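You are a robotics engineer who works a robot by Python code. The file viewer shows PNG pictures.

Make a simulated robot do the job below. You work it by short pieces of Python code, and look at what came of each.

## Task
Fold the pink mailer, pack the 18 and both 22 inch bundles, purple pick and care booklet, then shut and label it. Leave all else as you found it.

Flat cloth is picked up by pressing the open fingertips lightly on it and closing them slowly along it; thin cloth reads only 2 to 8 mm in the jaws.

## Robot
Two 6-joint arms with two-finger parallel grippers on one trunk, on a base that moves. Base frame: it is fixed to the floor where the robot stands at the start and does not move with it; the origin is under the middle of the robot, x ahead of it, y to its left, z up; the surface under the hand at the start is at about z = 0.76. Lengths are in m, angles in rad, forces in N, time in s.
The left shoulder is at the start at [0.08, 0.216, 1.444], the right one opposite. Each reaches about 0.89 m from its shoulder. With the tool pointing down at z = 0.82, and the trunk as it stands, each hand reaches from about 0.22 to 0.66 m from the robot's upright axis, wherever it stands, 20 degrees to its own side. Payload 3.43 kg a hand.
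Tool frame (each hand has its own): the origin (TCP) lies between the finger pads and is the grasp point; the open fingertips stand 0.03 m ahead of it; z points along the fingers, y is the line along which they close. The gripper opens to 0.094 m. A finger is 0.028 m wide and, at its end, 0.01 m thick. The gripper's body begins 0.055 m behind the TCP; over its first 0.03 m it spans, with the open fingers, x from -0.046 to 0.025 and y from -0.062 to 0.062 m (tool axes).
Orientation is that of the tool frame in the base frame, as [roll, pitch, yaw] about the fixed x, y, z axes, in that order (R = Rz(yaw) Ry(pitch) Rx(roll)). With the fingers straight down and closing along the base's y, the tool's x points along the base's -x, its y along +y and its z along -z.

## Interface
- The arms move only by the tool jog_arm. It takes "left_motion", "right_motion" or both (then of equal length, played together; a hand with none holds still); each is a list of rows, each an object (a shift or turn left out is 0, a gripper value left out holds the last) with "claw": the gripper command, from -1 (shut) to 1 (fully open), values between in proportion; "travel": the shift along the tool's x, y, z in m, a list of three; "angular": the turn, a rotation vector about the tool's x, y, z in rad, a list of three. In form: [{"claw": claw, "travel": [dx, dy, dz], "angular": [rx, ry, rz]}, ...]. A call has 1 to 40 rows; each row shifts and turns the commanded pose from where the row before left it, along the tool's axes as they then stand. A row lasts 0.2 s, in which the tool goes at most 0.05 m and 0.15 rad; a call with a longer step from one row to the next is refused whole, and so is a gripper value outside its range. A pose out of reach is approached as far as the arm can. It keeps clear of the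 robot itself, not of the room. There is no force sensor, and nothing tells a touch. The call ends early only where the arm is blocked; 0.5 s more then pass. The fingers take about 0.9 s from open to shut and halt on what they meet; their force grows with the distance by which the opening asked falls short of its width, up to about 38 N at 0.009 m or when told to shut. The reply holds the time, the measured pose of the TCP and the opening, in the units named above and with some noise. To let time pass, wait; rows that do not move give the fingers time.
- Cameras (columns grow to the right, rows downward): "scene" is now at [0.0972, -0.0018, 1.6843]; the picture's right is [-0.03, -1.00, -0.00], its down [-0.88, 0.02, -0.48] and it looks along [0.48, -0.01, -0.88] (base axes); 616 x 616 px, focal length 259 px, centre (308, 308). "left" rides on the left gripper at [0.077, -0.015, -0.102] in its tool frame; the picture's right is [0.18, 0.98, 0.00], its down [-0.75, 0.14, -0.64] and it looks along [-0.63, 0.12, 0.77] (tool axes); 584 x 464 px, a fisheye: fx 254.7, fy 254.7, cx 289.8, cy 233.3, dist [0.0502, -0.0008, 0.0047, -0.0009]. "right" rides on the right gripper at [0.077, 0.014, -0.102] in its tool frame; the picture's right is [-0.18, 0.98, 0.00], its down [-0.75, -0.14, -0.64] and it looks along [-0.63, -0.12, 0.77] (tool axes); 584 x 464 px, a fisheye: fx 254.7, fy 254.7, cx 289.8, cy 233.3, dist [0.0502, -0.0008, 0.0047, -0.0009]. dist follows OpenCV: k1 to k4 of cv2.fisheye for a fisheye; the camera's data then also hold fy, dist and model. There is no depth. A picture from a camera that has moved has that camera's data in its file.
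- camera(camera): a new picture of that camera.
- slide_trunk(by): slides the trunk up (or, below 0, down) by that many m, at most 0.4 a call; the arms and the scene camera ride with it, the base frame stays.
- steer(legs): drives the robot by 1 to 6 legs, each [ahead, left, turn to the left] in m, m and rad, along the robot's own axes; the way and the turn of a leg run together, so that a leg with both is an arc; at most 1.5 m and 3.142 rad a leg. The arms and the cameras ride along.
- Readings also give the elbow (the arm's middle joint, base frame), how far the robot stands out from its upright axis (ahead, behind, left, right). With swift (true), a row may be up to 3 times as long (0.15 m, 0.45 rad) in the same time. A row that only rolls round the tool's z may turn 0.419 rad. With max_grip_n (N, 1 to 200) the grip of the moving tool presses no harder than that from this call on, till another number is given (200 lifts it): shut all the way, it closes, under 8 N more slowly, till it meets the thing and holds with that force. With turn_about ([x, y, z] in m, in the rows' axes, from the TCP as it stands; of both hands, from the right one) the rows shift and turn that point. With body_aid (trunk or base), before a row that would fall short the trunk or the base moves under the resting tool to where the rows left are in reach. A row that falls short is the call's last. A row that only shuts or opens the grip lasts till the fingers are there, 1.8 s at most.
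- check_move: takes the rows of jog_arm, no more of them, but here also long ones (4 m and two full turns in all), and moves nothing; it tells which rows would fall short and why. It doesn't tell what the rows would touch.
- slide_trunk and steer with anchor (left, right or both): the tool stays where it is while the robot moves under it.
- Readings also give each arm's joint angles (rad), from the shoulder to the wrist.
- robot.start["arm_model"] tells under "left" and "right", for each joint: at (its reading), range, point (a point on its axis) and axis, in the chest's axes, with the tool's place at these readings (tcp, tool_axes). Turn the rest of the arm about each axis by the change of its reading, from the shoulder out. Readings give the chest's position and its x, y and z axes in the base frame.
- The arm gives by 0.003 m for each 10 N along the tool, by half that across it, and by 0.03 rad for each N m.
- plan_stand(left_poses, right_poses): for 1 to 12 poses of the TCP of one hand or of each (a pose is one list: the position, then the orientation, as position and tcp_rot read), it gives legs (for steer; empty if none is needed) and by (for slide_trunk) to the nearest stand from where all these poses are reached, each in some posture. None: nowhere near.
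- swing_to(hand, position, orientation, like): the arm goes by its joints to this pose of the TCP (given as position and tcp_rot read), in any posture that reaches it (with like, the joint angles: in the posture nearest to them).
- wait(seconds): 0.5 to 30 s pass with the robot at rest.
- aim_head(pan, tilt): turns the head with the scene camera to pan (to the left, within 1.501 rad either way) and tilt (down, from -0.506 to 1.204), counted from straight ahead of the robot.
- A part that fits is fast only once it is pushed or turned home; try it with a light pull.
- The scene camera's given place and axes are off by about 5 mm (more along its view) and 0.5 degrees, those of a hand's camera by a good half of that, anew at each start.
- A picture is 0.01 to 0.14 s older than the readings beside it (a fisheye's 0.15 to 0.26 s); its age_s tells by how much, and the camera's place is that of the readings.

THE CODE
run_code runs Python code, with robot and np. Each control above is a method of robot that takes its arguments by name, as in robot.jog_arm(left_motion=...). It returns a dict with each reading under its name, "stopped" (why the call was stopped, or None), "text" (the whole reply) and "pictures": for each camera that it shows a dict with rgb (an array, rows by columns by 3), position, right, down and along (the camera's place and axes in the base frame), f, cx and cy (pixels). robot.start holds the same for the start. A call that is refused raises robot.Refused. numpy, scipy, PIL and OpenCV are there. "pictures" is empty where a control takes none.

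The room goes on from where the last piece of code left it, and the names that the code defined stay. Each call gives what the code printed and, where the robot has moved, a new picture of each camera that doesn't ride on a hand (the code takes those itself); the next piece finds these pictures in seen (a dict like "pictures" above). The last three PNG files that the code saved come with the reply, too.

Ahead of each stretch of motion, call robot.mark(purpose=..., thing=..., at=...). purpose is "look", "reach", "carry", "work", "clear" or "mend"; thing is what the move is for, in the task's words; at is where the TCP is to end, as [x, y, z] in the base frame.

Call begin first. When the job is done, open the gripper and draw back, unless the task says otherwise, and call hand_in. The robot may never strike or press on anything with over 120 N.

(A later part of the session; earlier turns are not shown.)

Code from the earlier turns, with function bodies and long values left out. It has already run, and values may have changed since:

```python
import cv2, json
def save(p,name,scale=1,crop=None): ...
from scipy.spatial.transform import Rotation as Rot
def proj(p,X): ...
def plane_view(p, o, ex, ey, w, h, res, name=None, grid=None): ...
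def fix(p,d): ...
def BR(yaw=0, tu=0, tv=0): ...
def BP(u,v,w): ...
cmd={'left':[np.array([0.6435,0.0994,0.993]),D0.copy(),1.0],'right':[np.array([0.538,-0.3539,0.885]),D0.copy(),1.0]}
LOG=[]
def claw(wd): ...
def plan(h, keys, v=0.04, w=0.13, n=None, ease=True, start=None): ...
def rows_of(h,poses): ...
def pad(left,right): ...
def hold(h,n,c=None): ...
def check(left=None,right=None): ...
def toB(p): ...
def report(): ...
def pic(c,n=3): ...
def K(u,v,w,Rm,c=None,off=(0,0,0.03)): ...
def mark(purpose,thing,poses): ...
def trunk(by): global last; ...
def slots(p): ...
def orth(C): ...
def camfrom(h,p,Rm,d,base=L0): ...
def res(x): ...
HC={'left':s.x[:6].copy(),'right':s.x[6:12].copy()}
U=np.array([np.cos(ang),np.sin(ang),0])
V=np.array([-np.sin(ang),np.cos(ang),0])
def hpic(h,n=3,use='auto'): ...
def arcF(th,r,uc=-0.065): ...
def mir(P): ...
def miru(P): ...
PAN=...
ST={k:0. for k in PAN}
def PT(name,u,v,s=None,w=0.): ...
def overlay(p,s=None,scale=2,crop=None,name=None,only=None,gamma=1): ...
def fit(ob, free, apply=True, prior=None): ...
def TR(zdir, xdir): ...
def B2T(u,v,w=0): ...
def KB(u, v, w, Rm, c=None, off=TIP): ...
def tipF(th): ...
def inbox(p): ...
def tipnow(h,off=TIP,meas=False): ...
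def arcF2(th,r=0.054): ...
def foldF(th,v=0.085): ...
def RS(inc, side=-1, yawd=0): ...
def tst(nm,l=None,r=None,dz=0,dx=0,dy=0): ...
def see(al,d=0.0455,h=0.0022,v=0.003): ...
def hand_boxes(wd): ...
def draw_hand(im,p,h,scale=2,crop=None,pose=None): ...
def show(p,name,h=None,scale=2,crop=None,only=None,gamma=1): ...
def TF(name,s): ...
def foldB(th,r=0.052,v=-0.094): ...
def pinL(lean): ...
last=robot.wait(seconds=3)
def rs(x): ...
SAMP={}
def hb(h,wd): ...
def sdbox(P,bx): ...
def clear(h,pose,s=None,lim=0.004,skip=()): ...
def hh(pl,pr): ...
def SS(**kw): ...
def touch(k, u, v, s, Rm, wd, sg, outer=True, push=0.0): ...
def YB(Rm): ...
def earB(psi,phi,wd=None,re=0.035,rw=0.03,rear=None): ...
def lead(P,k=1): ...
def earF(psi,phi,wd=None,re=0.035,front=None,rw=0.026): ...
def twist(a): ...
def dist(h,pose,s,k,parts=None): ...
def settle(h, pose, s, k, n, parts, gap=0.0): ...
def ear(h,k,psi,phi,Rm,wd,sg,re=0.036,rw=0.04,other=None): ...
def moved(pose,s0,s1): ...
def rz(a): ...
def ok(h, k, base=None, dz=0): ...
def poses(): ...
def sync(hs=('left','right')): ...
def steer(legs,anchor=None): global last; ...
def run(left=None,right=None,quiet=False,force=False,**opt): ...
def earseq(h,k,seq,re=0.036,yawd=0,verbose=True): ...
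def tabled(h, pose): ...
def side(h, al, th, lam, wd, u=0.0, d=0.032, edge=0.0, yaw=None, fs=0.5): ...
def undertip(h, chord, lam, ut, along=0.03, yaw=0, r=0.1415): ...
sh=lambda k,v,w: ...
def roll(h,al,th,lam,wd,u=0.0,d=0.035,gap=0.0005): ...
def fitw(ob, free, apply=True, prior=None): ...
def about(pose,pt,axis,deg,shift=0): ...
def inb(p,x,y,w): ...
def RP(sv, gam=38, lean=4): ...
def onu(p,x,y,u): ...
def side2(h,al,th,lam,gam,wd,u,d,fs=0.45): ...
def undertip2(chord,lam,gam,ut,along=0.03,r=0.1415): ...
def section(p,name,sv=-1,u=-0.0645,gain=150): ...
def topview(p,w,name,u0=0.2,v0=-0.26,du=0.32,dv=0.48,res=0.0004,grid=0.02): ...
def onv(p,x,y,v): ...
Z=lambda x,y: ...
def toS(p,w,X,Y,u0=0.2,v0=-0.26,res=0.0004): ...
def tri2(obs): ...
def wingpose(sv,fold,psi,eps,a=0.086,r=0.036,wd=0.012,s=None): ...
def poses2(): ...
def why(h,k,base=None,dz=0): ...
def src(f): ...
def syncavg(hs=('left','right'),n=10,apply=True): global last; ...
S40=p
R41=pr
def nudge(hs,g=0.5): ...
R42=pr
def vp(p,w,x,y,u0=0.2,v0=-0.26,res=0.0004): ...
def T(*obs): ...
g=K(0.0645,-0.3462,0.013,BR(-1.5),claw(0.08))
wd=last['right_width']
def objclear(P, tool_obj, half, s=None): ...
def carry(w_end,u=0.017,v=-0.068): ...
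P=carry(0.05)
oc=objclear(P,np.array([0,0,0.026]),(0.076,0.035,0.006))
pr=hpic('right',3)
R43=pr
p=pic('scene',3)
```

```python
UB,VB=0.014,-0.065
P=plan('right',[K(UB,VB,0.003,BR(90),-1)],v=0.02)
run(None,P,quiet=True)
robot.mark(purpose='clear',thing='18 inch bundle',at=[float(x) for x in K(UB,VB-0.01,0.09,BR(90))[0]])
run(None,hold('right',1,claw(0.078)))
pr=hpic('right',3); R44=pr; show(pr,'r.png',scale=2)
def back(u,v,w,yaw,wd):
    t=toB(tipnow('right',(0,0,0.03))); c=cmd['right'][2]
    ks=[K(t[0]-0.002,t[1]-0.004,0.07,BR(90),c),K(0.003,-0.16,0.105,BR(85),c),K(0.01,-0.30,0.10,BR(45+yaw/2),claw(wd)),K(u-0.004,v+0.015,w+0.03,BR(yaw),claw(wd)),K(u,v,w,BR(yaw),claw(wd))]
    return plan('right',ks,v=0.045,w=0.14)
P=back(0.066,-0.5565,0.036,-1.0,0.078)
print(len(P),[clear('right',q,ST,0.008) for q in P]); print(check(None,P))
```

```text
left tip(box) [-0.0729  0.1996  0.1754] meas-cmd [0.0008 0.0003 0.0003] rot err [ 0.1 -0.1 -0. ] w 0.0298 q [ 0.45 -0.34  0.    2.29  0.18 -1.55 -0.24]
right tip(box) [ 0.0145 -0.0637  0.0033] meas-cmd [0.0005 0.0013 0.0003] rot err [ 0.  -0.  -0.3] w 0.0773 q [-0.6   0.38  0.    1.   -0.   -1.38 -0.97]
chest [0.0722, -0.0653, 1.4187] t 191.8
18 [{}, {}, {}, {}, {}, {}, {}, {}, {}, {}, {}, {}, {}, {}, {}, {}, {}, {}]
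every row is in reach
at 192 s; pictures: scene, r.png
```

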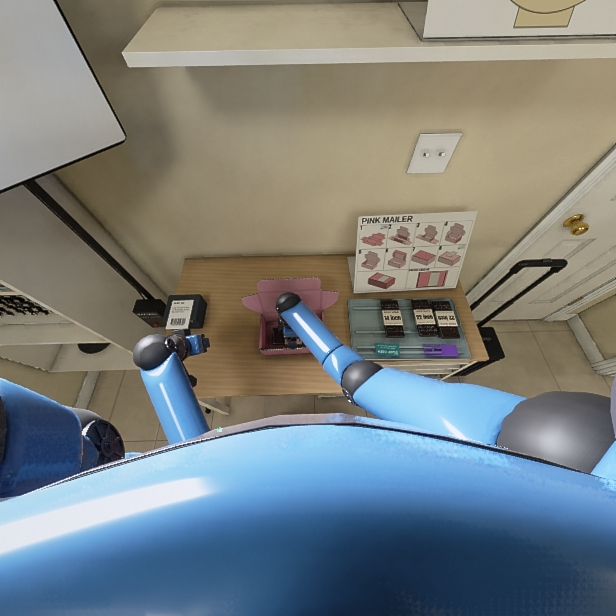

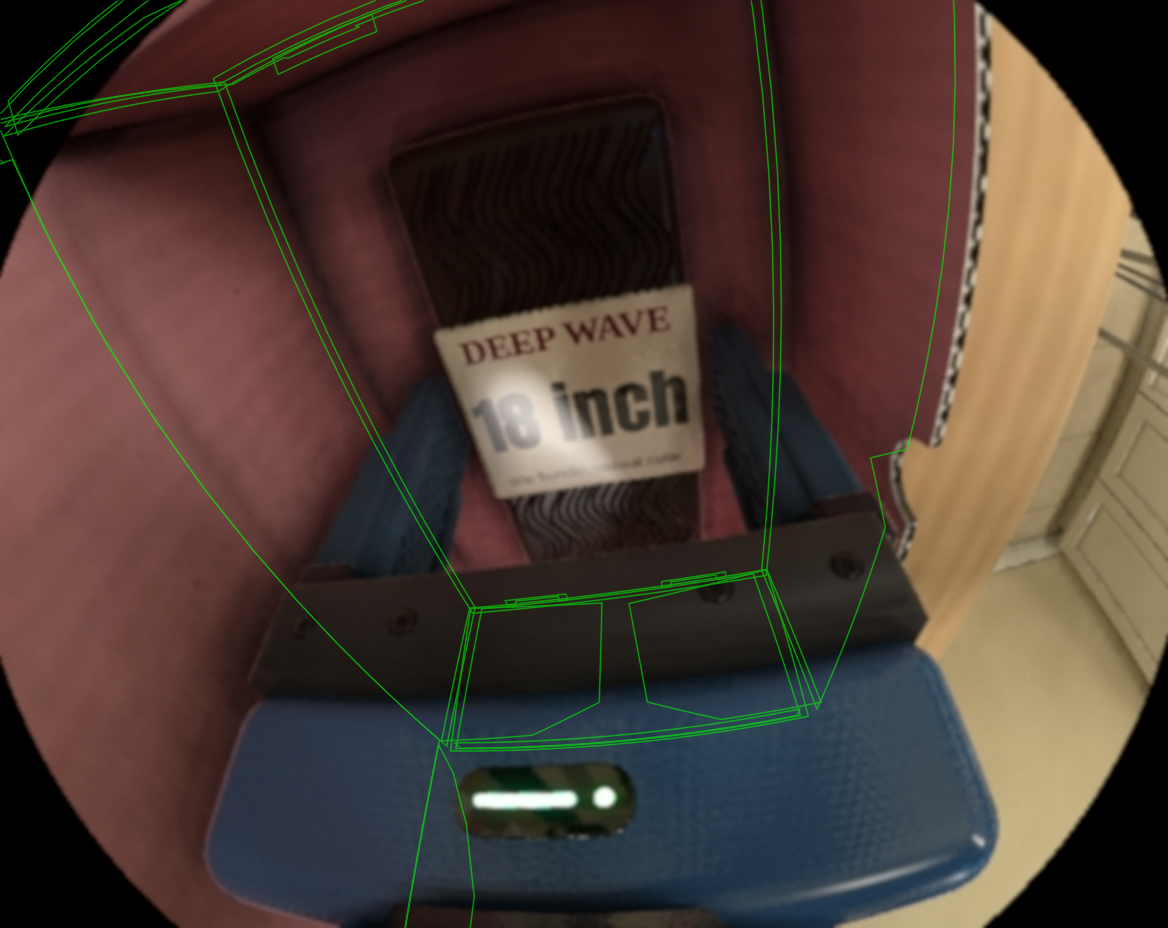

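```python
ST['du']=0.016
robot.mark(purpose='reach',thing='22 inch bundle',at=[float(x) for x in K(0.07,-0.5565,0.013,BR(-1))[0]])
run(None,P); nudge('right',0.3)
pr=hpic('right',5); R45=pr; show(pr,'r.png','right',scale=2,only=['lid'])
plane_view(pr,BP(0.17,-0.48,0.023),-V,-U,0.24,0.28,0.00025,'a.png',0.01)
p=pic('scene',6); S45=p; show(p,'s0.png','right',scale=8,crop=(225,265,355,365))
```

```text
left tip(box) [-0.0728  0.1996  0.1754] meas-cmd [0.0009 0.0003 0.0003] rot err [ 0.1 -0.1 -0. ] w 0.0298 q [ 0.45 -0.34  0.    2.29  0.18 -1.55 -0.24]
right tip(box) [ 0.0662 -0.5571  0.0381] meas-cmd [ 0.0002 -0.0007  0.0021] rot err [ 0.1  0.1 -0.1] w 0.0773 q [ 0.48  0.44  0.    1.03  0.   -1.46 -0.46]
chest [0.0723, -0.0653, 1.4187] t 195.9
at 196 s; pictures: scene, r.png, a.png, s0.png
```

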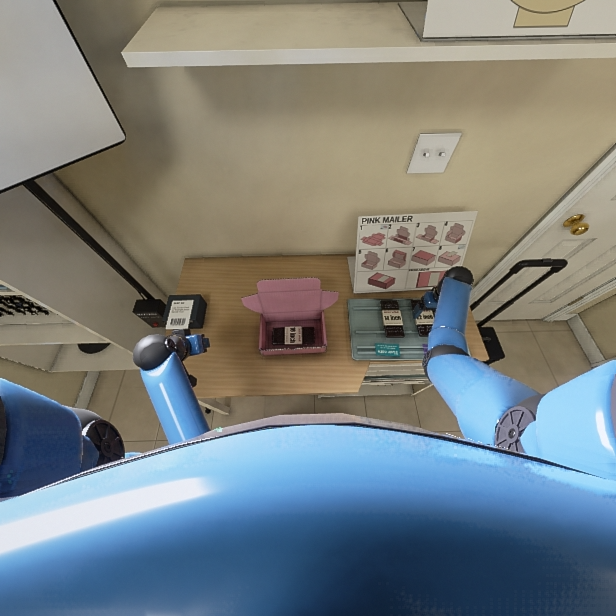

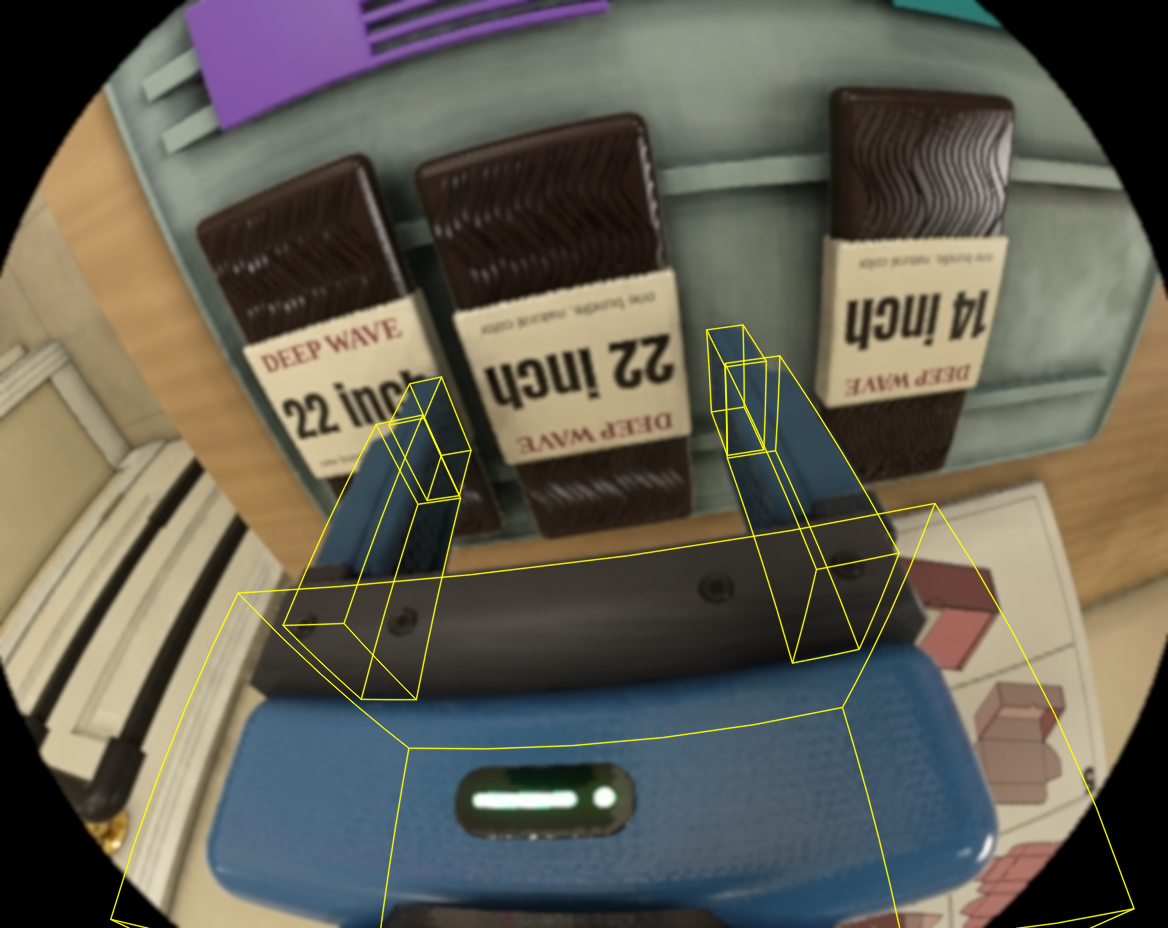

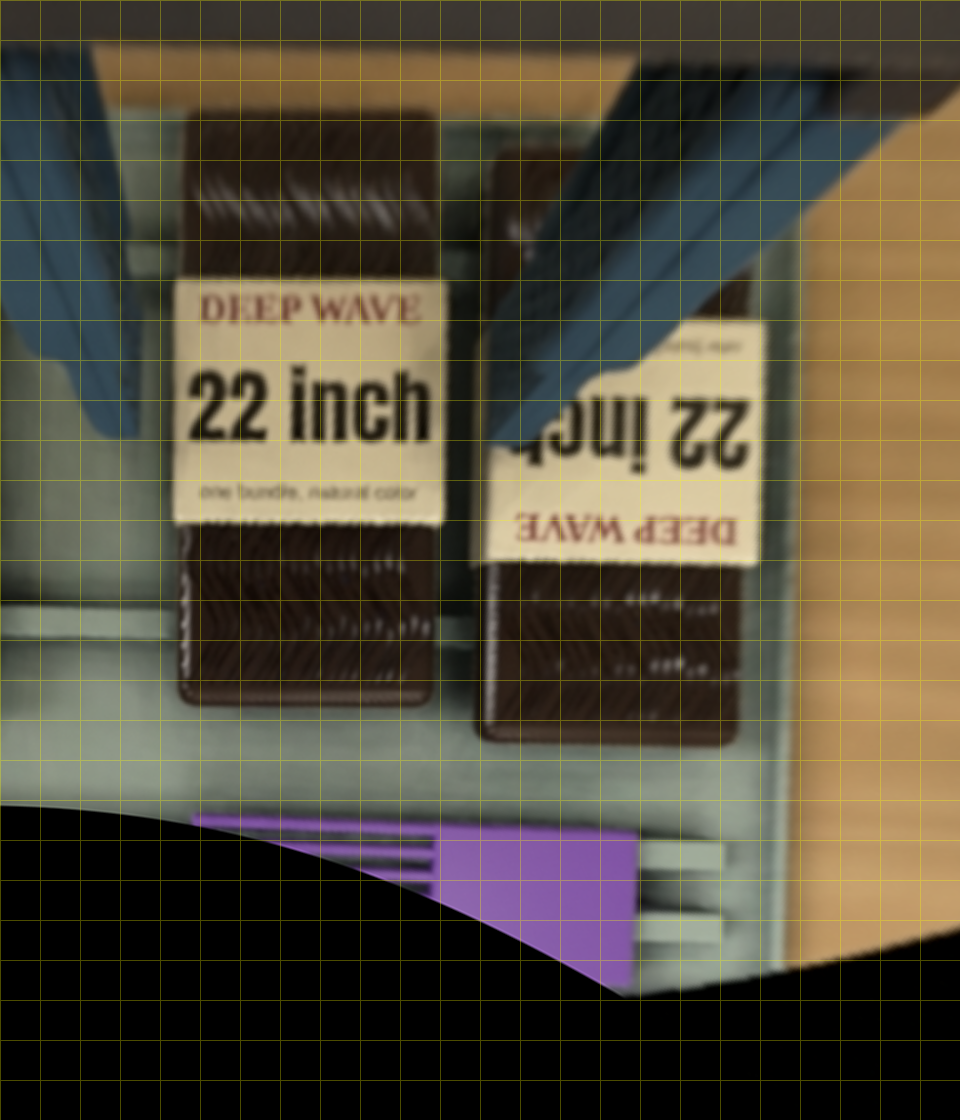

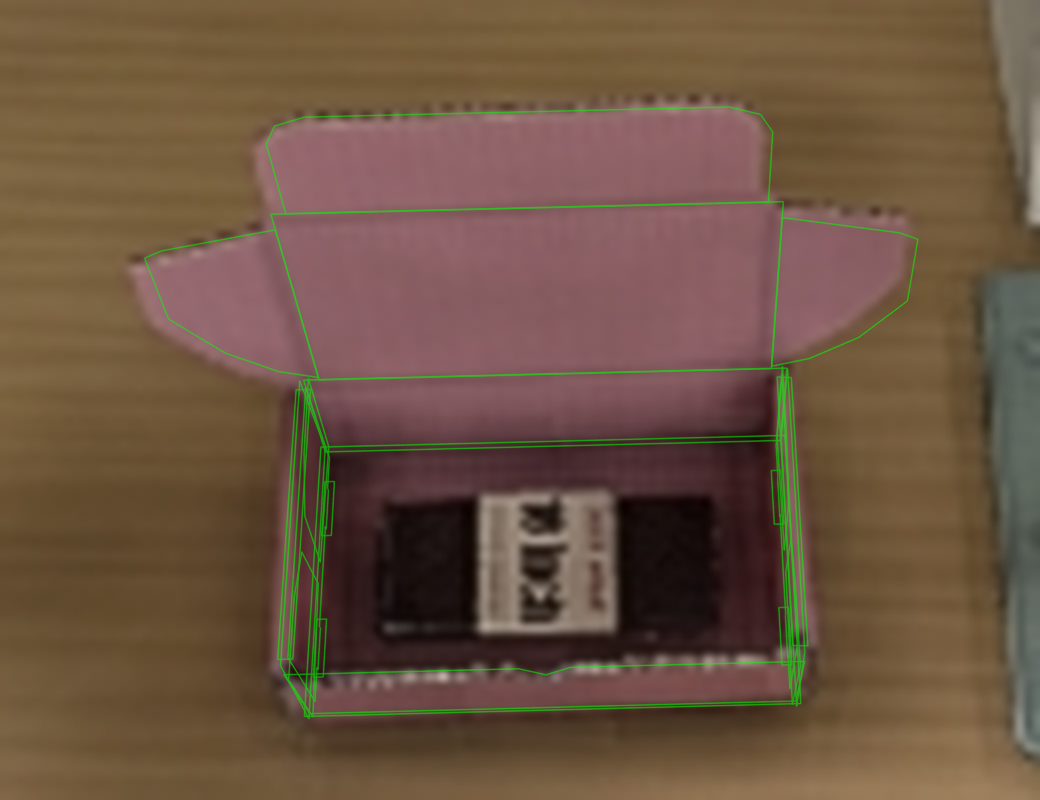

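```python
def toolframe(p,h):
    # the tool pose that belongs to a hand picture
    q=camfrom(h,np.zeros(3),np.eye(3),HC[h],p)
    C0=np.stack([q['right'],q['down'],q['along']],1); C1=np.stack([p['right'],p['down'],p['along']],1)
    Rm=C1@C0.T; return np.array(p['position'])-Rm@np.array(q['position']),Rm
def edges(p,h,z,x,y0,y1):
    t,Rm=toolframe(p,h); ys=np.arange(y0,y1,0.0001); out=[]
    g=np.asarray(p['rgb']).astype(np.float32).mean(2)
    prof=0
    for dx in np.linspace(-.002,.002,9):
        uv=(proj(p,t+np.stack([ys*0+x+dx,ys,ys*0+z],1)@Rm.T)-.5).astype(np.float32)
        prof=prof+cv2.remap(g,uv[None,:,0],uv[None,:,1],cv2.INTER_CUBIC)[0]/9
    d=np.gradient(prof); from scipy.signal import find_peaks
    i,_=find_peaks(abs(d),height=0.8,distance=8)
    return [(round(ys[k]*1000,1),round(float(d[k]),1)) for k in i]
print('held',edges(R43,'right',0.020,0.027,-0.05,-0.028),edges(R43,'right',0.020,0.027,0.028,0.05))
t,Rm=toolframe(R45,'right'); print(toB(t+0.03*Rm[:,2]))
for z in (0.043,0.045):
  for x in (0.024,0.012,-0.008):
    print(z,x,edges(R45,'right',z,x,-0.052,-0.03),edges(R45,'right',z,x,0.03,0.04))
plane_view(R45,t+Rm@np.array([-0.04,0.0,0.044]),-Rm[:,1],Rm[:,0],0.07,0.1,0.0001,'a.png',0.005)
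```

```text
held [(np.float64(-38.3), -0.8), (np.float64(-36.8), -1.0), (np.float64(-33.8), 5.1)] [(np.float64(32.3), 1.0), (np.float64(33.9), -6.8), (np.float64(49.5), -1.1)]
[ 0.06609557 -0.55678167  0.03706889]
0.043 0.024 [(np.float64(-51.9), 1.4), (np.float64(-45.2), -5.0), (np.float64(-41.2), -2.9), (np.float64(-34.5), 9.0)] [(np.float64(32.8), -7.5), (np.float64(34.6), 0.8), (np.float64(36.9), 0.8)]
0.043 0.012 [(np.float64(-45.5), -4.1), (np.float64(-41.2), -2.3), (np.float64(-34.4), 6.9)] [(np.float64(32.8), -6.4), (np.float64(35.2), 1.0), (np.float64(36.5), 1.2)]
0.043 -0.008 [(np.float64(-44.5), 1.4), (np.float64(-41.1), -2.0), (np.float64(-34.3), 5.8)] [(np.float64(31.6), -1.4), (np.float64(33.0), -4.8), (np.float64(37.6), 0.9)]
0.045 0.024 [(np.float64(-45.9), -4.9), (np.float64(-41.7), -2.9), (np.float64(-35.1), 8.1)] [(np.float64(33.1), -7.5), (np.float64(34.8), 0.9)]
0.045 0.012 [(np.float64(-46.3), -4.1), (np.float64(-41.9), -2.2), (np.float64(-35.2), 7.0)] [(np.float64(33.1), -6.6), (np.float64(35.6), 0.9), (np.float64(36.9), 1.2)]
0.045 -0.008 [(np.float64(-45.3), 1.4), (np.float64(-42.0), -2.0), (np.float64(-35.0), 5.7), (np.float64(-30.6), -4.2)] [(np.float64(32.0), -1.8), (np.float64(33.3), -5.1), (np.float64(38.0), 0.9)]
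at 196 s; pictures: a.png
```

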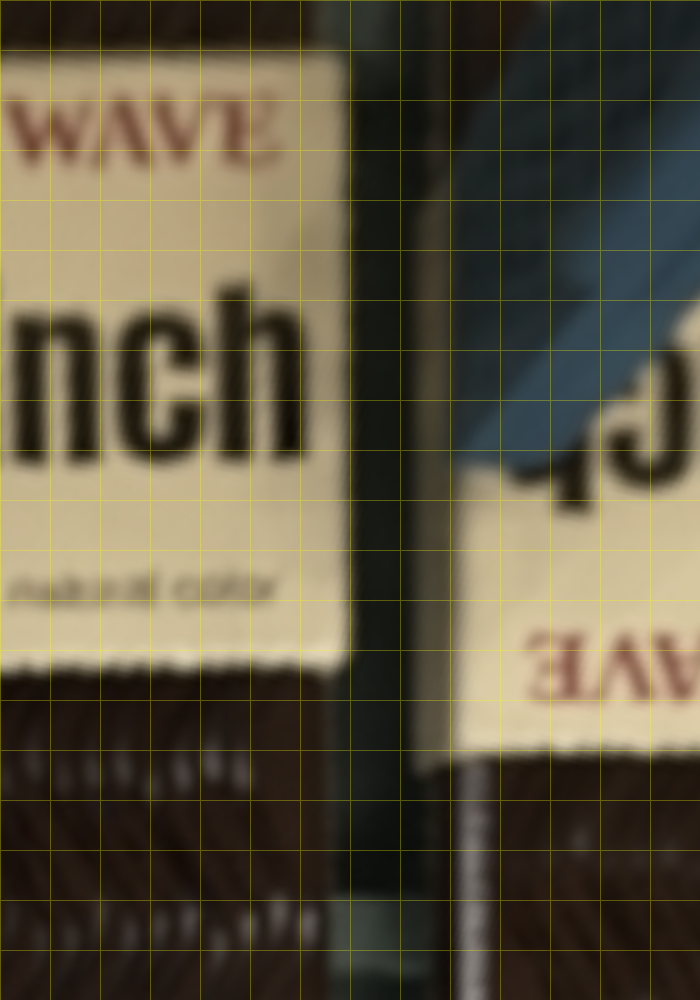

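```python
def rel(h,dx=0,dy=0,dz=0,c=None):
    t,Rm,c0=cmd[h]; return (t+Rm@np.array([dx,dy,dz]),Rm,c0 if c is None else c)
run(None,plan('right',[rel('right',-0.004,0.0033,0.0115)],n=2),quiet=True)
pr=hpic('right',5,use='meas'); R46=pr
for x in (0.024,0.02,0.016): print(x,edges(pr,'right',0.0322,x,-0.055,-0.03),edges(pr,'right',0.0322,x,0.025,0.04))
t,Rm=toolframe(pr,'right')
plane_view(pr,t+Rm@np.array([-0.04,0.0,0.0322]),-Rm[:,1],Rm[:,0],0.07,0.1,0.0001,'a.png',0.005); report()
```

```text
0.024 [(np.float64(-50.1), -4.2), (np.float64(-45.2), -2.7), (np.float64(-39.1), 8.2), (np.float64(-31.8), -1.9)] [(np.float64(28.8), -7.3), (np.float64(30.5), 0.9)]
0.02 [(np.float64(-50.4), -4.0), (np.float64(-45.1), -2.6), (np.float64(-39.1), 7.6)] [(np.float64(28.9), -7.0), (np.float64(30.4), 0.9)]
0.016 [(np.float64(-50.8), -3.8), (np.float64(-45.2), -2.1), (np.float64(-39.3), 6.5)] [(np.float64(28.9), -6.2), (np.float64(30.6), 1.1), (np.float64(31.9), 0.9), (np.float64(33.0), 1.0)]
left tip(box) [-0.0729  0.1995  0.1754] meas-cmd [0.0009 0.0002 0.0003] rot err [ 0.1 -0.1 -0. ] w 0.0298 q [ 0.45 -0.34  0.    2.29  0.18 -1.55 -0.24]
right tip(box) [ 0.0695 -0.5539  0.0264] meas-cmd [-0.0006 -0.0005  0.0013] rot err [ 0.1 -0.  -0.1] w 0.0773 q [ 0.46  0.45  0.    0.96  0.   -1.41 -0.45]
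chest [0.0724, -0.0654, 1.4187] t 196.8
at 197 s; pictures: scene, a.png
```

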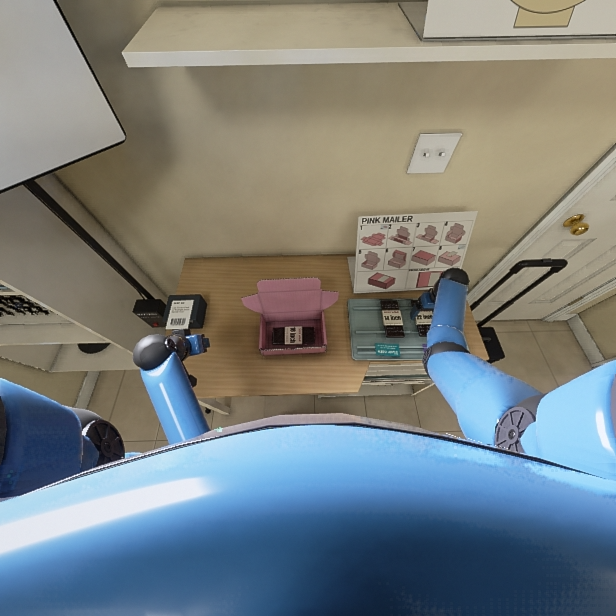

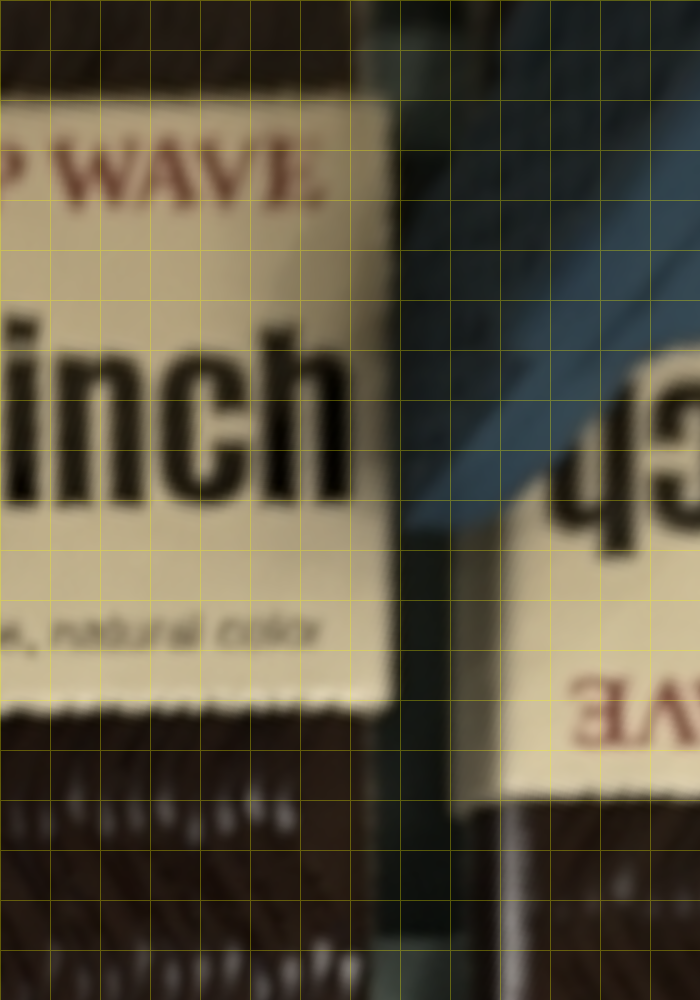

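```python
run(None,[rel('right',0,-0.0011,0.0005),rel('right',0,-0.0011,0.004),rel('right',0,-0.0011,0.009),rel('right',0,-0.0011,0.0128)])
pr=hpic('right',3,use='meas'); R47=pr
for x in (0.026,0.023): print(x,edges(pr,'right',0.020,x,-0.058,-0.03),edges(pr,'right',0.020,x,0.025,0.04))
save(pr,'r.png',2)
```

```text
left tip(box) [-0.0729  0.1995  0.1754] meas-cmd [0.0009 0.0002 0.0003] rot err [ 0.1 -0.1 -0. ] w 0.0298 q [ 0.45 -0.34  0.    2.29  0.18 -1.55 -0.24]
right tip(box) [ 0.0699 -0.5544  0.012 ] meas-cmd [-0.0001  0.0001 -0.0003] rot err [ 0.1  0.1 -0.1] w 0.0773 q [ 0.46  0.48  0.    0.88  0.   -1.36 -0.45]
chest [0.0724, -0.0654, 1.4187] t 197.9
0.026 [(np.float64(-48.6), -4.5), (np.float64(-43.4), -2.5), (np.float64(-37.8), 8.9), (np.float64(-30.6), -1.9)] [(np.float64(29.6), -8.5), (np.float64(31.0), 1.0), (np.float64(32.8), 0.9)]
0.023 [(np.float64(-48.9), -4.4), (np.float64(-43.4), -2.0), (np.float64(-37.8), 8.5), (np.float64(-30.8), -1.9)] [(np.float64(29.4), -8.3), (np.float64(31.2), 0.9), (np.float64(32.9), 0.9)]
at 198 s; pictures: scene, r.png
```

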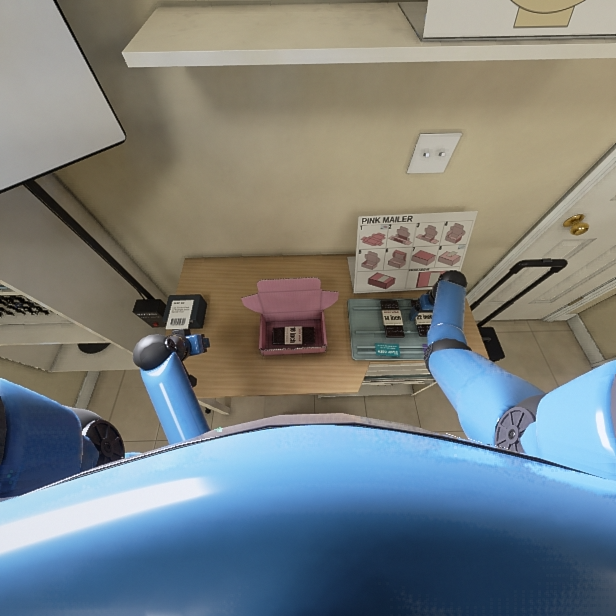

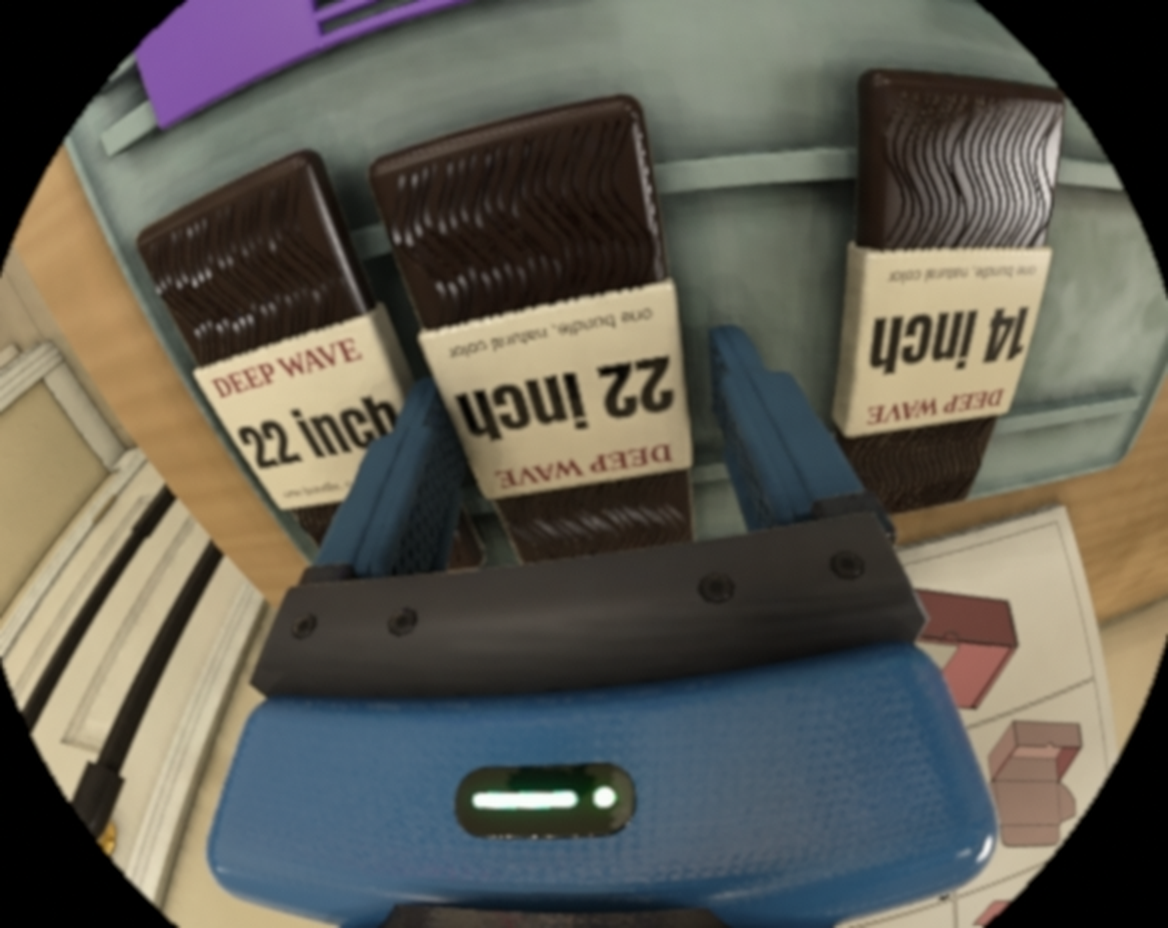

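```python
run(None,hold('right',1,-1),quiet=True)
wd=last['right_width']; print(wd); assert 0.06<wd<0.073, wd
def carry(w_end,u=UB,v=VB,obj=(0.076,0.035,0.006),y_end=90):
    t=toB(tipnow('right',(0,0,0.03))); y0=np.degrees(Rot.from_matrix(cmd['right'][1]@BR(0).T).as_rotvec()[2])
    ks=[K(t[0]-0.001,t[1]+0.002,t[2]+0.03,BR(y0),-1),K(min(0.015,t[0]/2),(t[1]-0.2)/2,0.092,BR((y0+90)/2),-1),K(0.0,-0.19,0.108,BR(y_end-4),-1),K(u-0.003,v-0.012,0.096,BR(y_end),-1),K(u,v,w_end+0.02,BR(y_end),-1),K(u,v,w_end,BR(y_end),-1)]
    P=plan('right',ks[:-1],v=0.045,w=0.14)
    P+=plan('right',ks[-1:],n=3,start=P[-1])
    oc=objclear(P,np.array([0,0,0.026]),obj); print(len(P),oc); assert min(oc)>12
    return P
P=carry(0.0145); mark('carry','22 inch bundle',P)
run(None,P)
pr=hpic('right',3); save(pr,'r.png',1.6)
```

```text
0.0676
21 [302, 278, 238, 198, 161, 126, 96, 75, 57, 32, 30, 36, 37, 36, 32, 31, 28, 27, 27, 27, 27]
left tip(box) [-0.0729  0.1995  0.1754] meas-cmd [0.0009 0.0002 0.0003] rot err [ 0.1 -0.1 -0. ] w 0.0298 q [ 0.45 -0.34  0.    2.29  0.18 -1.55 -0.24]
right tip(box) [ 0.0149 -0.0652  0.0141] meas-cmd [ 0.001  -0.0001 -0.0004] rot err [-0.1  0.2 -0.1] w 0.0002 q [-0.6   0.37  0.    1.05  0.   -1.42 -0.98]
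chest [0.0723, -0.0654, 1.4187] t 203.7
at 204 s; pictures: scene, r.png
```

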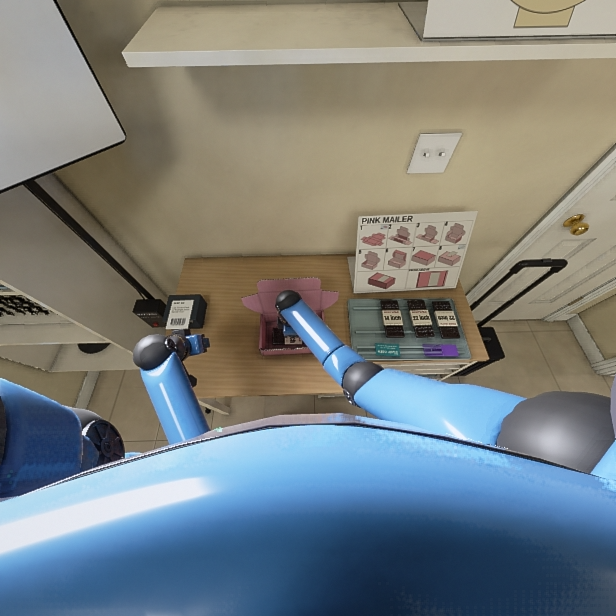

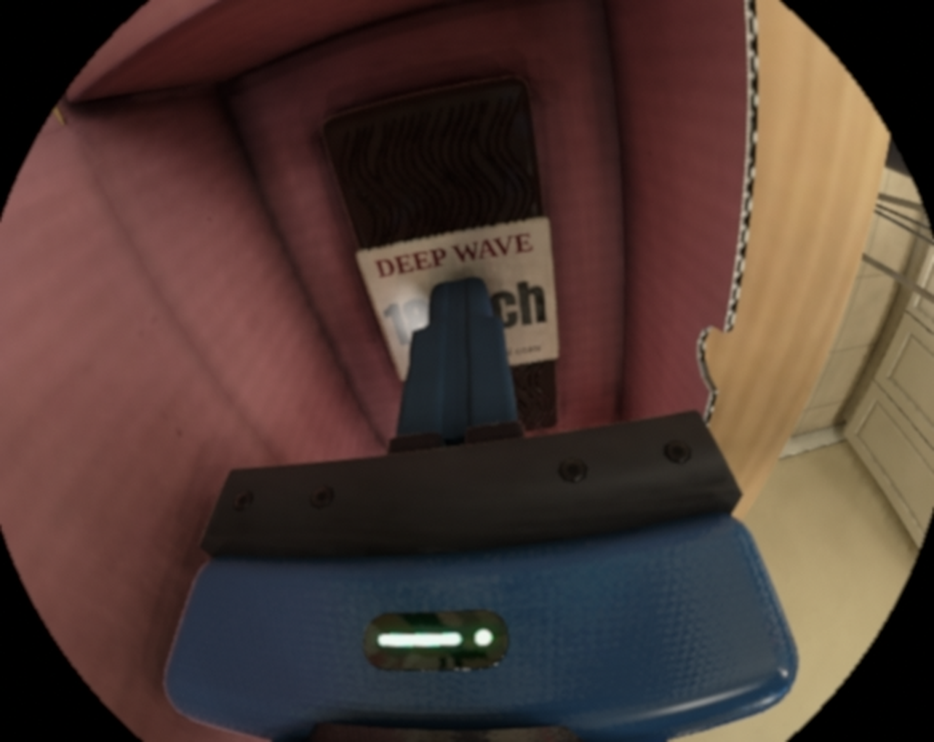

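```python
p=pic('scene',8); S48=p
plane_view(p,BP(0.2,-0.26,0.023),-V,-U,0.48,0.32,0.0004,'a.png',0.02)
save(p,'b.png',9,(340,285,480,370))
for t in LOG[-3:]: print(t[:700]); print('--')
```

```text
time_s: 197.9
left_position: [0.4025, 0.2896, 0.9636]
left_tcp_rot: [-3.066, 0.434, -2.837]
left_width: 0.0298
left_joint angles: [0.45, -0.335, 0.0, 2.288, 0.183, -1.552, -0.244]
left_elbow: [0.0554, 0.113, 1.0665]
right_position: [0.6461, -0.4406, 0.8031]
right_tcp_rot: [3.139, -0.002, -3.043]
right_width: 0.0773
right_joint angles: [0.464, 0.476, 0.0, 0.878, 0.002, -1.356, -0.449]
right_elbow: [0.3654, -0.3392, 1.1156]
right joints allow a turn about the tool's z of: [3.316, -2.443]
trunk travel left (down, up): [-0.75, 0.09]
robot x, y, heading: [0.0717, -0.0667, 0.118]
stands out: [0.579, 0.408, 0.365, 0.494]
chest position: [0.0724, -0.0654, 1.4187]
chest axes: [[0.9933, 0.1153, -0.000
--
time_s: 199.1
left_position: [0.4026, 0.2895, 0.9636]
left_tcp_rot: [-3.066, 0.434, -2.837]
left_width: 0.0298
left_joint angles: [0.45, -0.335, 0.0, 2.288, 0.183, -1.552, -0.244]
left_elbow: [0.0554, 0.113, 1.0665]
right_position: [0.6456, -0.4409, 0.8031]
right_tcp_rot: [3.137, -0.002, -3.043]
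right_width: 0.0676
right_joint angles: [0.464, 0.475, 0.0, 0.881, 0.002, -1.358, -0.449]
right_elbow: [0.3636, -0.3402, 1.1137]
right joints allow a turn about the tool's z of: [3.316, -2.443]
trunk travel left (down, up): [-0.75, 0.09]
robot x, y, heading: [0.0717, -0.0667, 0.118]
stands out: [0.579, 0.408, 0.365, 0.492]
chest position: [0.0725, -0.0655, 1.4187]
chest axes: [[0.9933, 0.1153, -0.000
--
time_s: 203.7
left_position: [0.4025, 0.2896, 0.9636]
left_tcp_rot: [-3.066, 0.434, -2.837]
left_width: 0.0298
left_joint angles: [0.45, -0.335, 0.0, 2.288, 0.183, -1.552, -0.244]
left_elbow: [0.0554, 0.113, 1.0665]
right_position: [0.5337, 0.0388, 0.8052]
right_tcp_rot: [3.137, -0.002, -1.454]
right_width: 0.0002
right_joint angles: [-0.597, 0.372, 0.0, 1.049, 0.0, -1.424, -0.976]
right_elbow: [0.302, -0.1635, 1.0954]
right joints allow a turn about the tool's z of: [3.84, -1.92]
trunk travel left (down, up): [-0.75, 0.09]
robot x, y, heading: [0.0717, -0.0667, 0.118]
stands out: [0.526, 0.408, 0.365, 0.347]
chest position: [0.0723, -0.0654, 1.4187]
chest axes: [[0.9933, 0.1153, -0.0002], [
--
at 204 s; pictures: a.png, b.png
```

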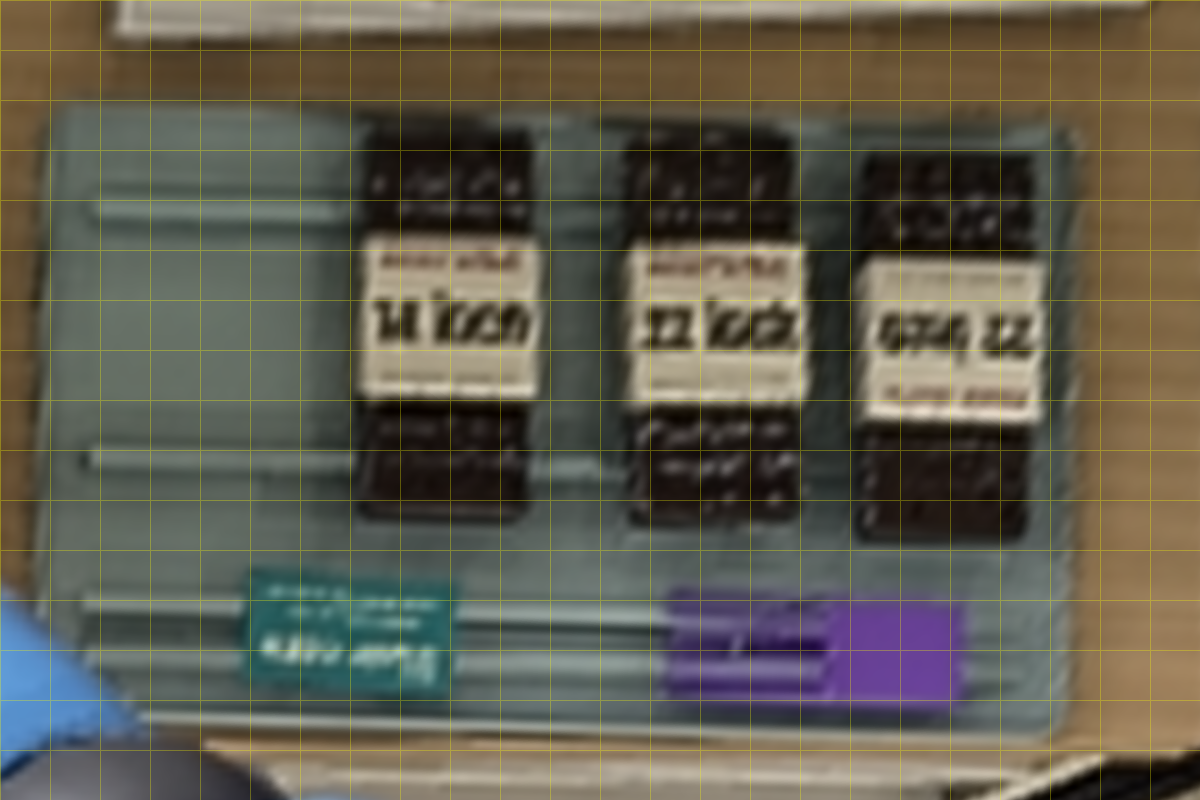

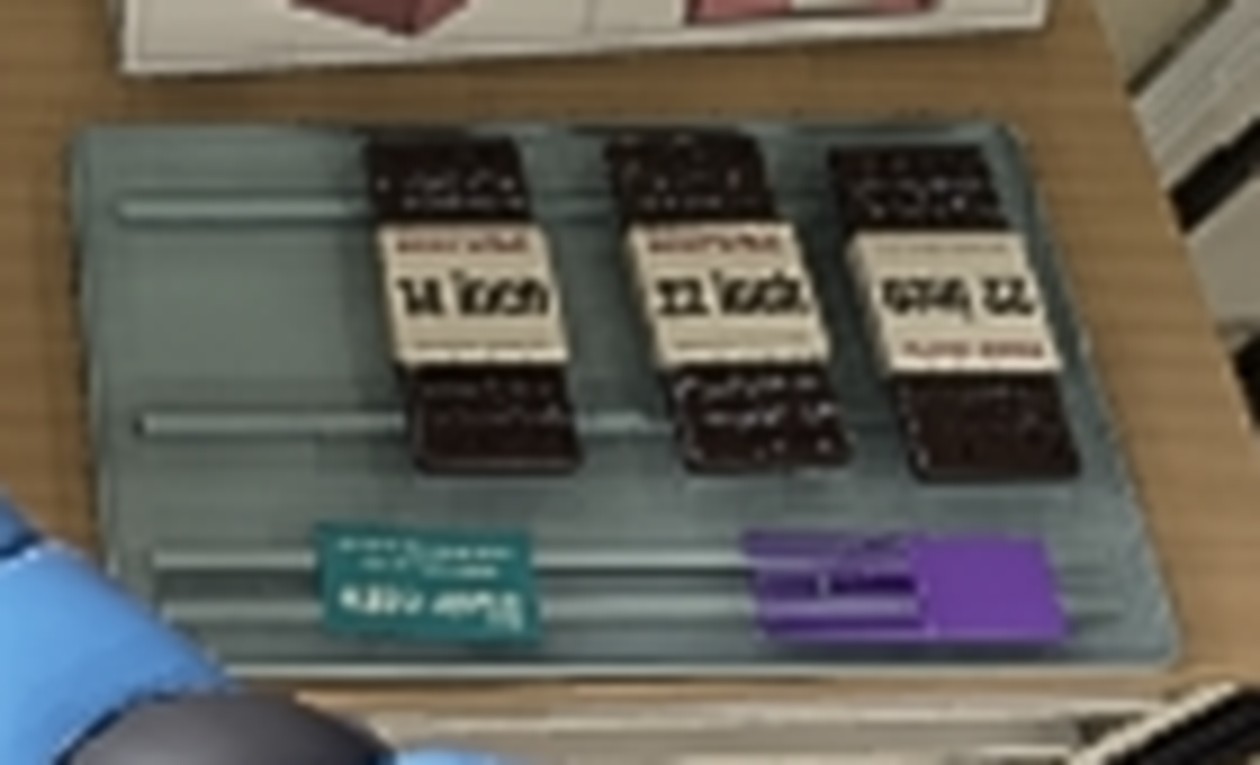

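```python
def back(u,v,w,yaw,wd,c1=None):
    t=toB(tipnow('right',(0,0,0.03))); c=cmd['right'][2] if c1 is None else c1
    ks=[K(t[0]-0.002,t[1]-0.004,0.07,BR(90),c),K(0.003,-0.16,0.105,BR(87 if yaw<60 else yaw),c),K(min(0.01,u/2),(v-0.12)/2 if yaw>60 else -0.30,0.095,BR(45+yaw/2),claw(wd)),K(u-0.004*np.sign(u),v+0.015,w+0.03,BR(yaw),claw(wd)),K(u,v,w,BR(yaw),claw(wd))]
    P=plan('right',ks,v=0.045,w=0.14)
    cl=[clear('right',q,ST,0.006) for q in P]; assert not any(cl),cl
    return P
P=back(0.068,-0.544,0.036,1.0,0.084,claw(0.04))
robot.mark(purpose='mend',thing='22 inch bundle',at=[float(x) for x in K(0.068,-0.544,0.0095,BR(1))[0]])
run(None,P); nudge('right',0.3)
pr=hpic('right',4,use='meas'); R49=pr
def toolview(p,h,z,name,x0=-0.09,y0=0.1,X=0.19,Y=0.2,res=0.0002):
    t,Rm=toolframe(p,h); plane_view(p,t+Rm@np.array([x0,y0,z]),-Rm[:,1],Rm[:,0],Y,X,res,name,0.01)
toolview(pr,'right',0.043,'a.png')
for x in (0.024,0.0,-0.02): print(x,edges(pr,'right',0.043,x,-0.042,-0.026),edges(pr,'right',0.043,x,0.026,0.042))
```

```text
left tip(box) [-0.0729  0.1997  0.1754] meas-cmd [0.0009 0.0004 0.0003] rot err [ 0.1 -0.1 -0. ] w 0.0298 q [ 0.45 -0.34  0.    2.29  0.18 -1.55 -0.24]
right tip(box) [ 0.0666 -0.5456  0.0362] meas-cmd [-0.0013 -0.0017  0.0002] rot err [ 0.1  0.2 -0.1] w 0.084 q [ 0.45  0.42  0.    1.04 -0.   -1.47 -0.46]
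chest [0.0722, -0.0651, 1.4187] t 207.8
0.024 [(np.float64(-34.3), 6.8), (np.float64(-26.8), -2.2)] [(np.float64(27.4), 2.1), (np.float64(33.9), -6.7), (np.float64(37.0), 0.9)]
0.0 [(np.float64(-34.4), 3.9), (np.float64(-30.3), -6.8), (np.float64(-27.3), 6.5)] [(np.float64(27.0), -3.3), (np.float64(28.9), 0.9), (np.float64(30.2), 3.5), (np.float64(32.4), -1.7), (np.float64(33.6), -5.1)]
-0.02 [(np.float64(-34.6), 3.3), (np.float64(-27.8), -0.9)] [(np.float64(27.0), 3.5), (np.float64(27.8), 2.3), (np.float64(32.8), -2.1), (np.float64(34.1), -6.1)]
at 208 s; pictures: scene, a.png
```

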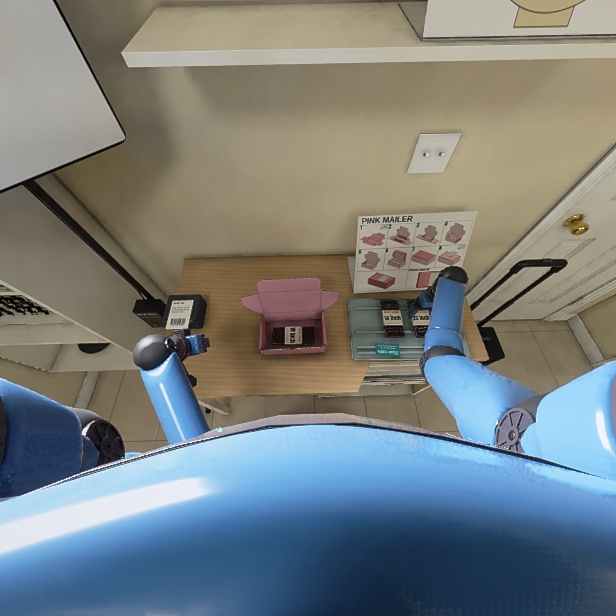

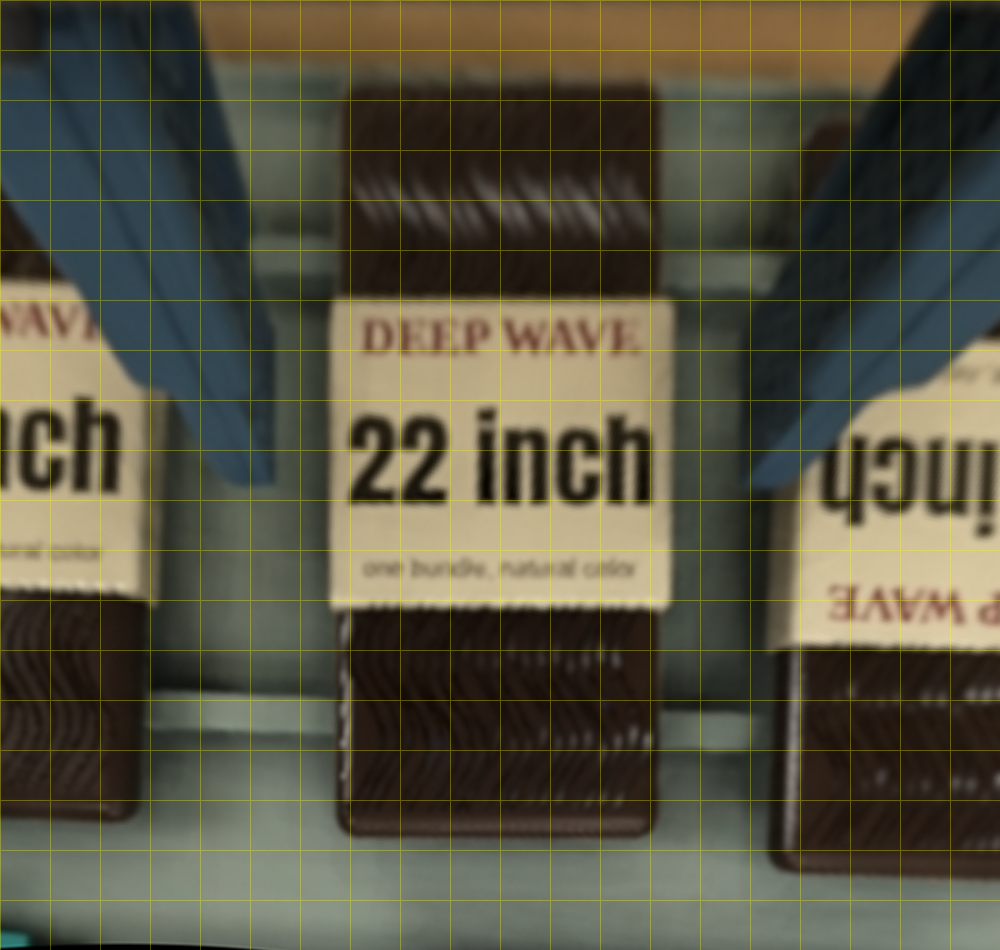

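```python
run(None,plan('right',[rel('right',0.0005,-0.0002,0.0265)],n=3),quiet=True,max_grip_n=25)
run(None,hold('right',1,-1),max_grip_n=25)
pr=hpic('right',2); save(pr,'a.png',1.4)
wd=last['right_width']; assert 0.06<wd<0.073, wd
P=carry(0.0135); mark('carry','22 inch bundle',P)
run(None,P[:3],max_grip_n=25)
pr=hpic('right',2); save(pr,'r.png',1.4)
```

```text
left tip(box) [-0.0729  0.1995  0.1754] meas-cmd [0.0009 0.0002 0.0003] rot err [ 0.1 -0.1 -0. ] w 0.0298 q [ 0.45 -0.34  0.    2.29  0.18 -1.55 -0.24]
right tip(box) [ 0.0675 -0.5453  0.0099] meas-cmd [ 0.0006 -0.0007  0.0003] rot err [ 0.   0.2 -0.1] w 0.0673 q [ 0.45  0.45  0.    0.91 -0.   -1.36 -0.46]
chest [0.0724, -0.0655, 1.4187] t 210.1
21 [292, 268, 227, 189, 152, 119, 91, 72, 53, 29, 31, 36, 37, 36, 32, 30, 28, 27, 27, 27, 27]
left tip(box) [-0.0725  0.1992  0.1753] meas-cmd [ 0.0013 -0.0001  0.0003] rot err [ 0.1 -0.  -0. ] w 0.0298 q [ 0.45 -0.34  0.    2.29  0.18 -1.55 -0.24]
right tip(box) [ 0.0496 -0.5011  0.07  ] meas-cmd [-0.0005 -0.0012  0.0004] rot err [-0.1  0.1  0. ] w 0.0673 q [ 0.38  0.29  0.    1.35 -0.   -1.64 -0.58]
chest [0.0733, -0.0658, 1.4184] t 211.2
at 211 s; pictures: scene, a.png, r.png
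```

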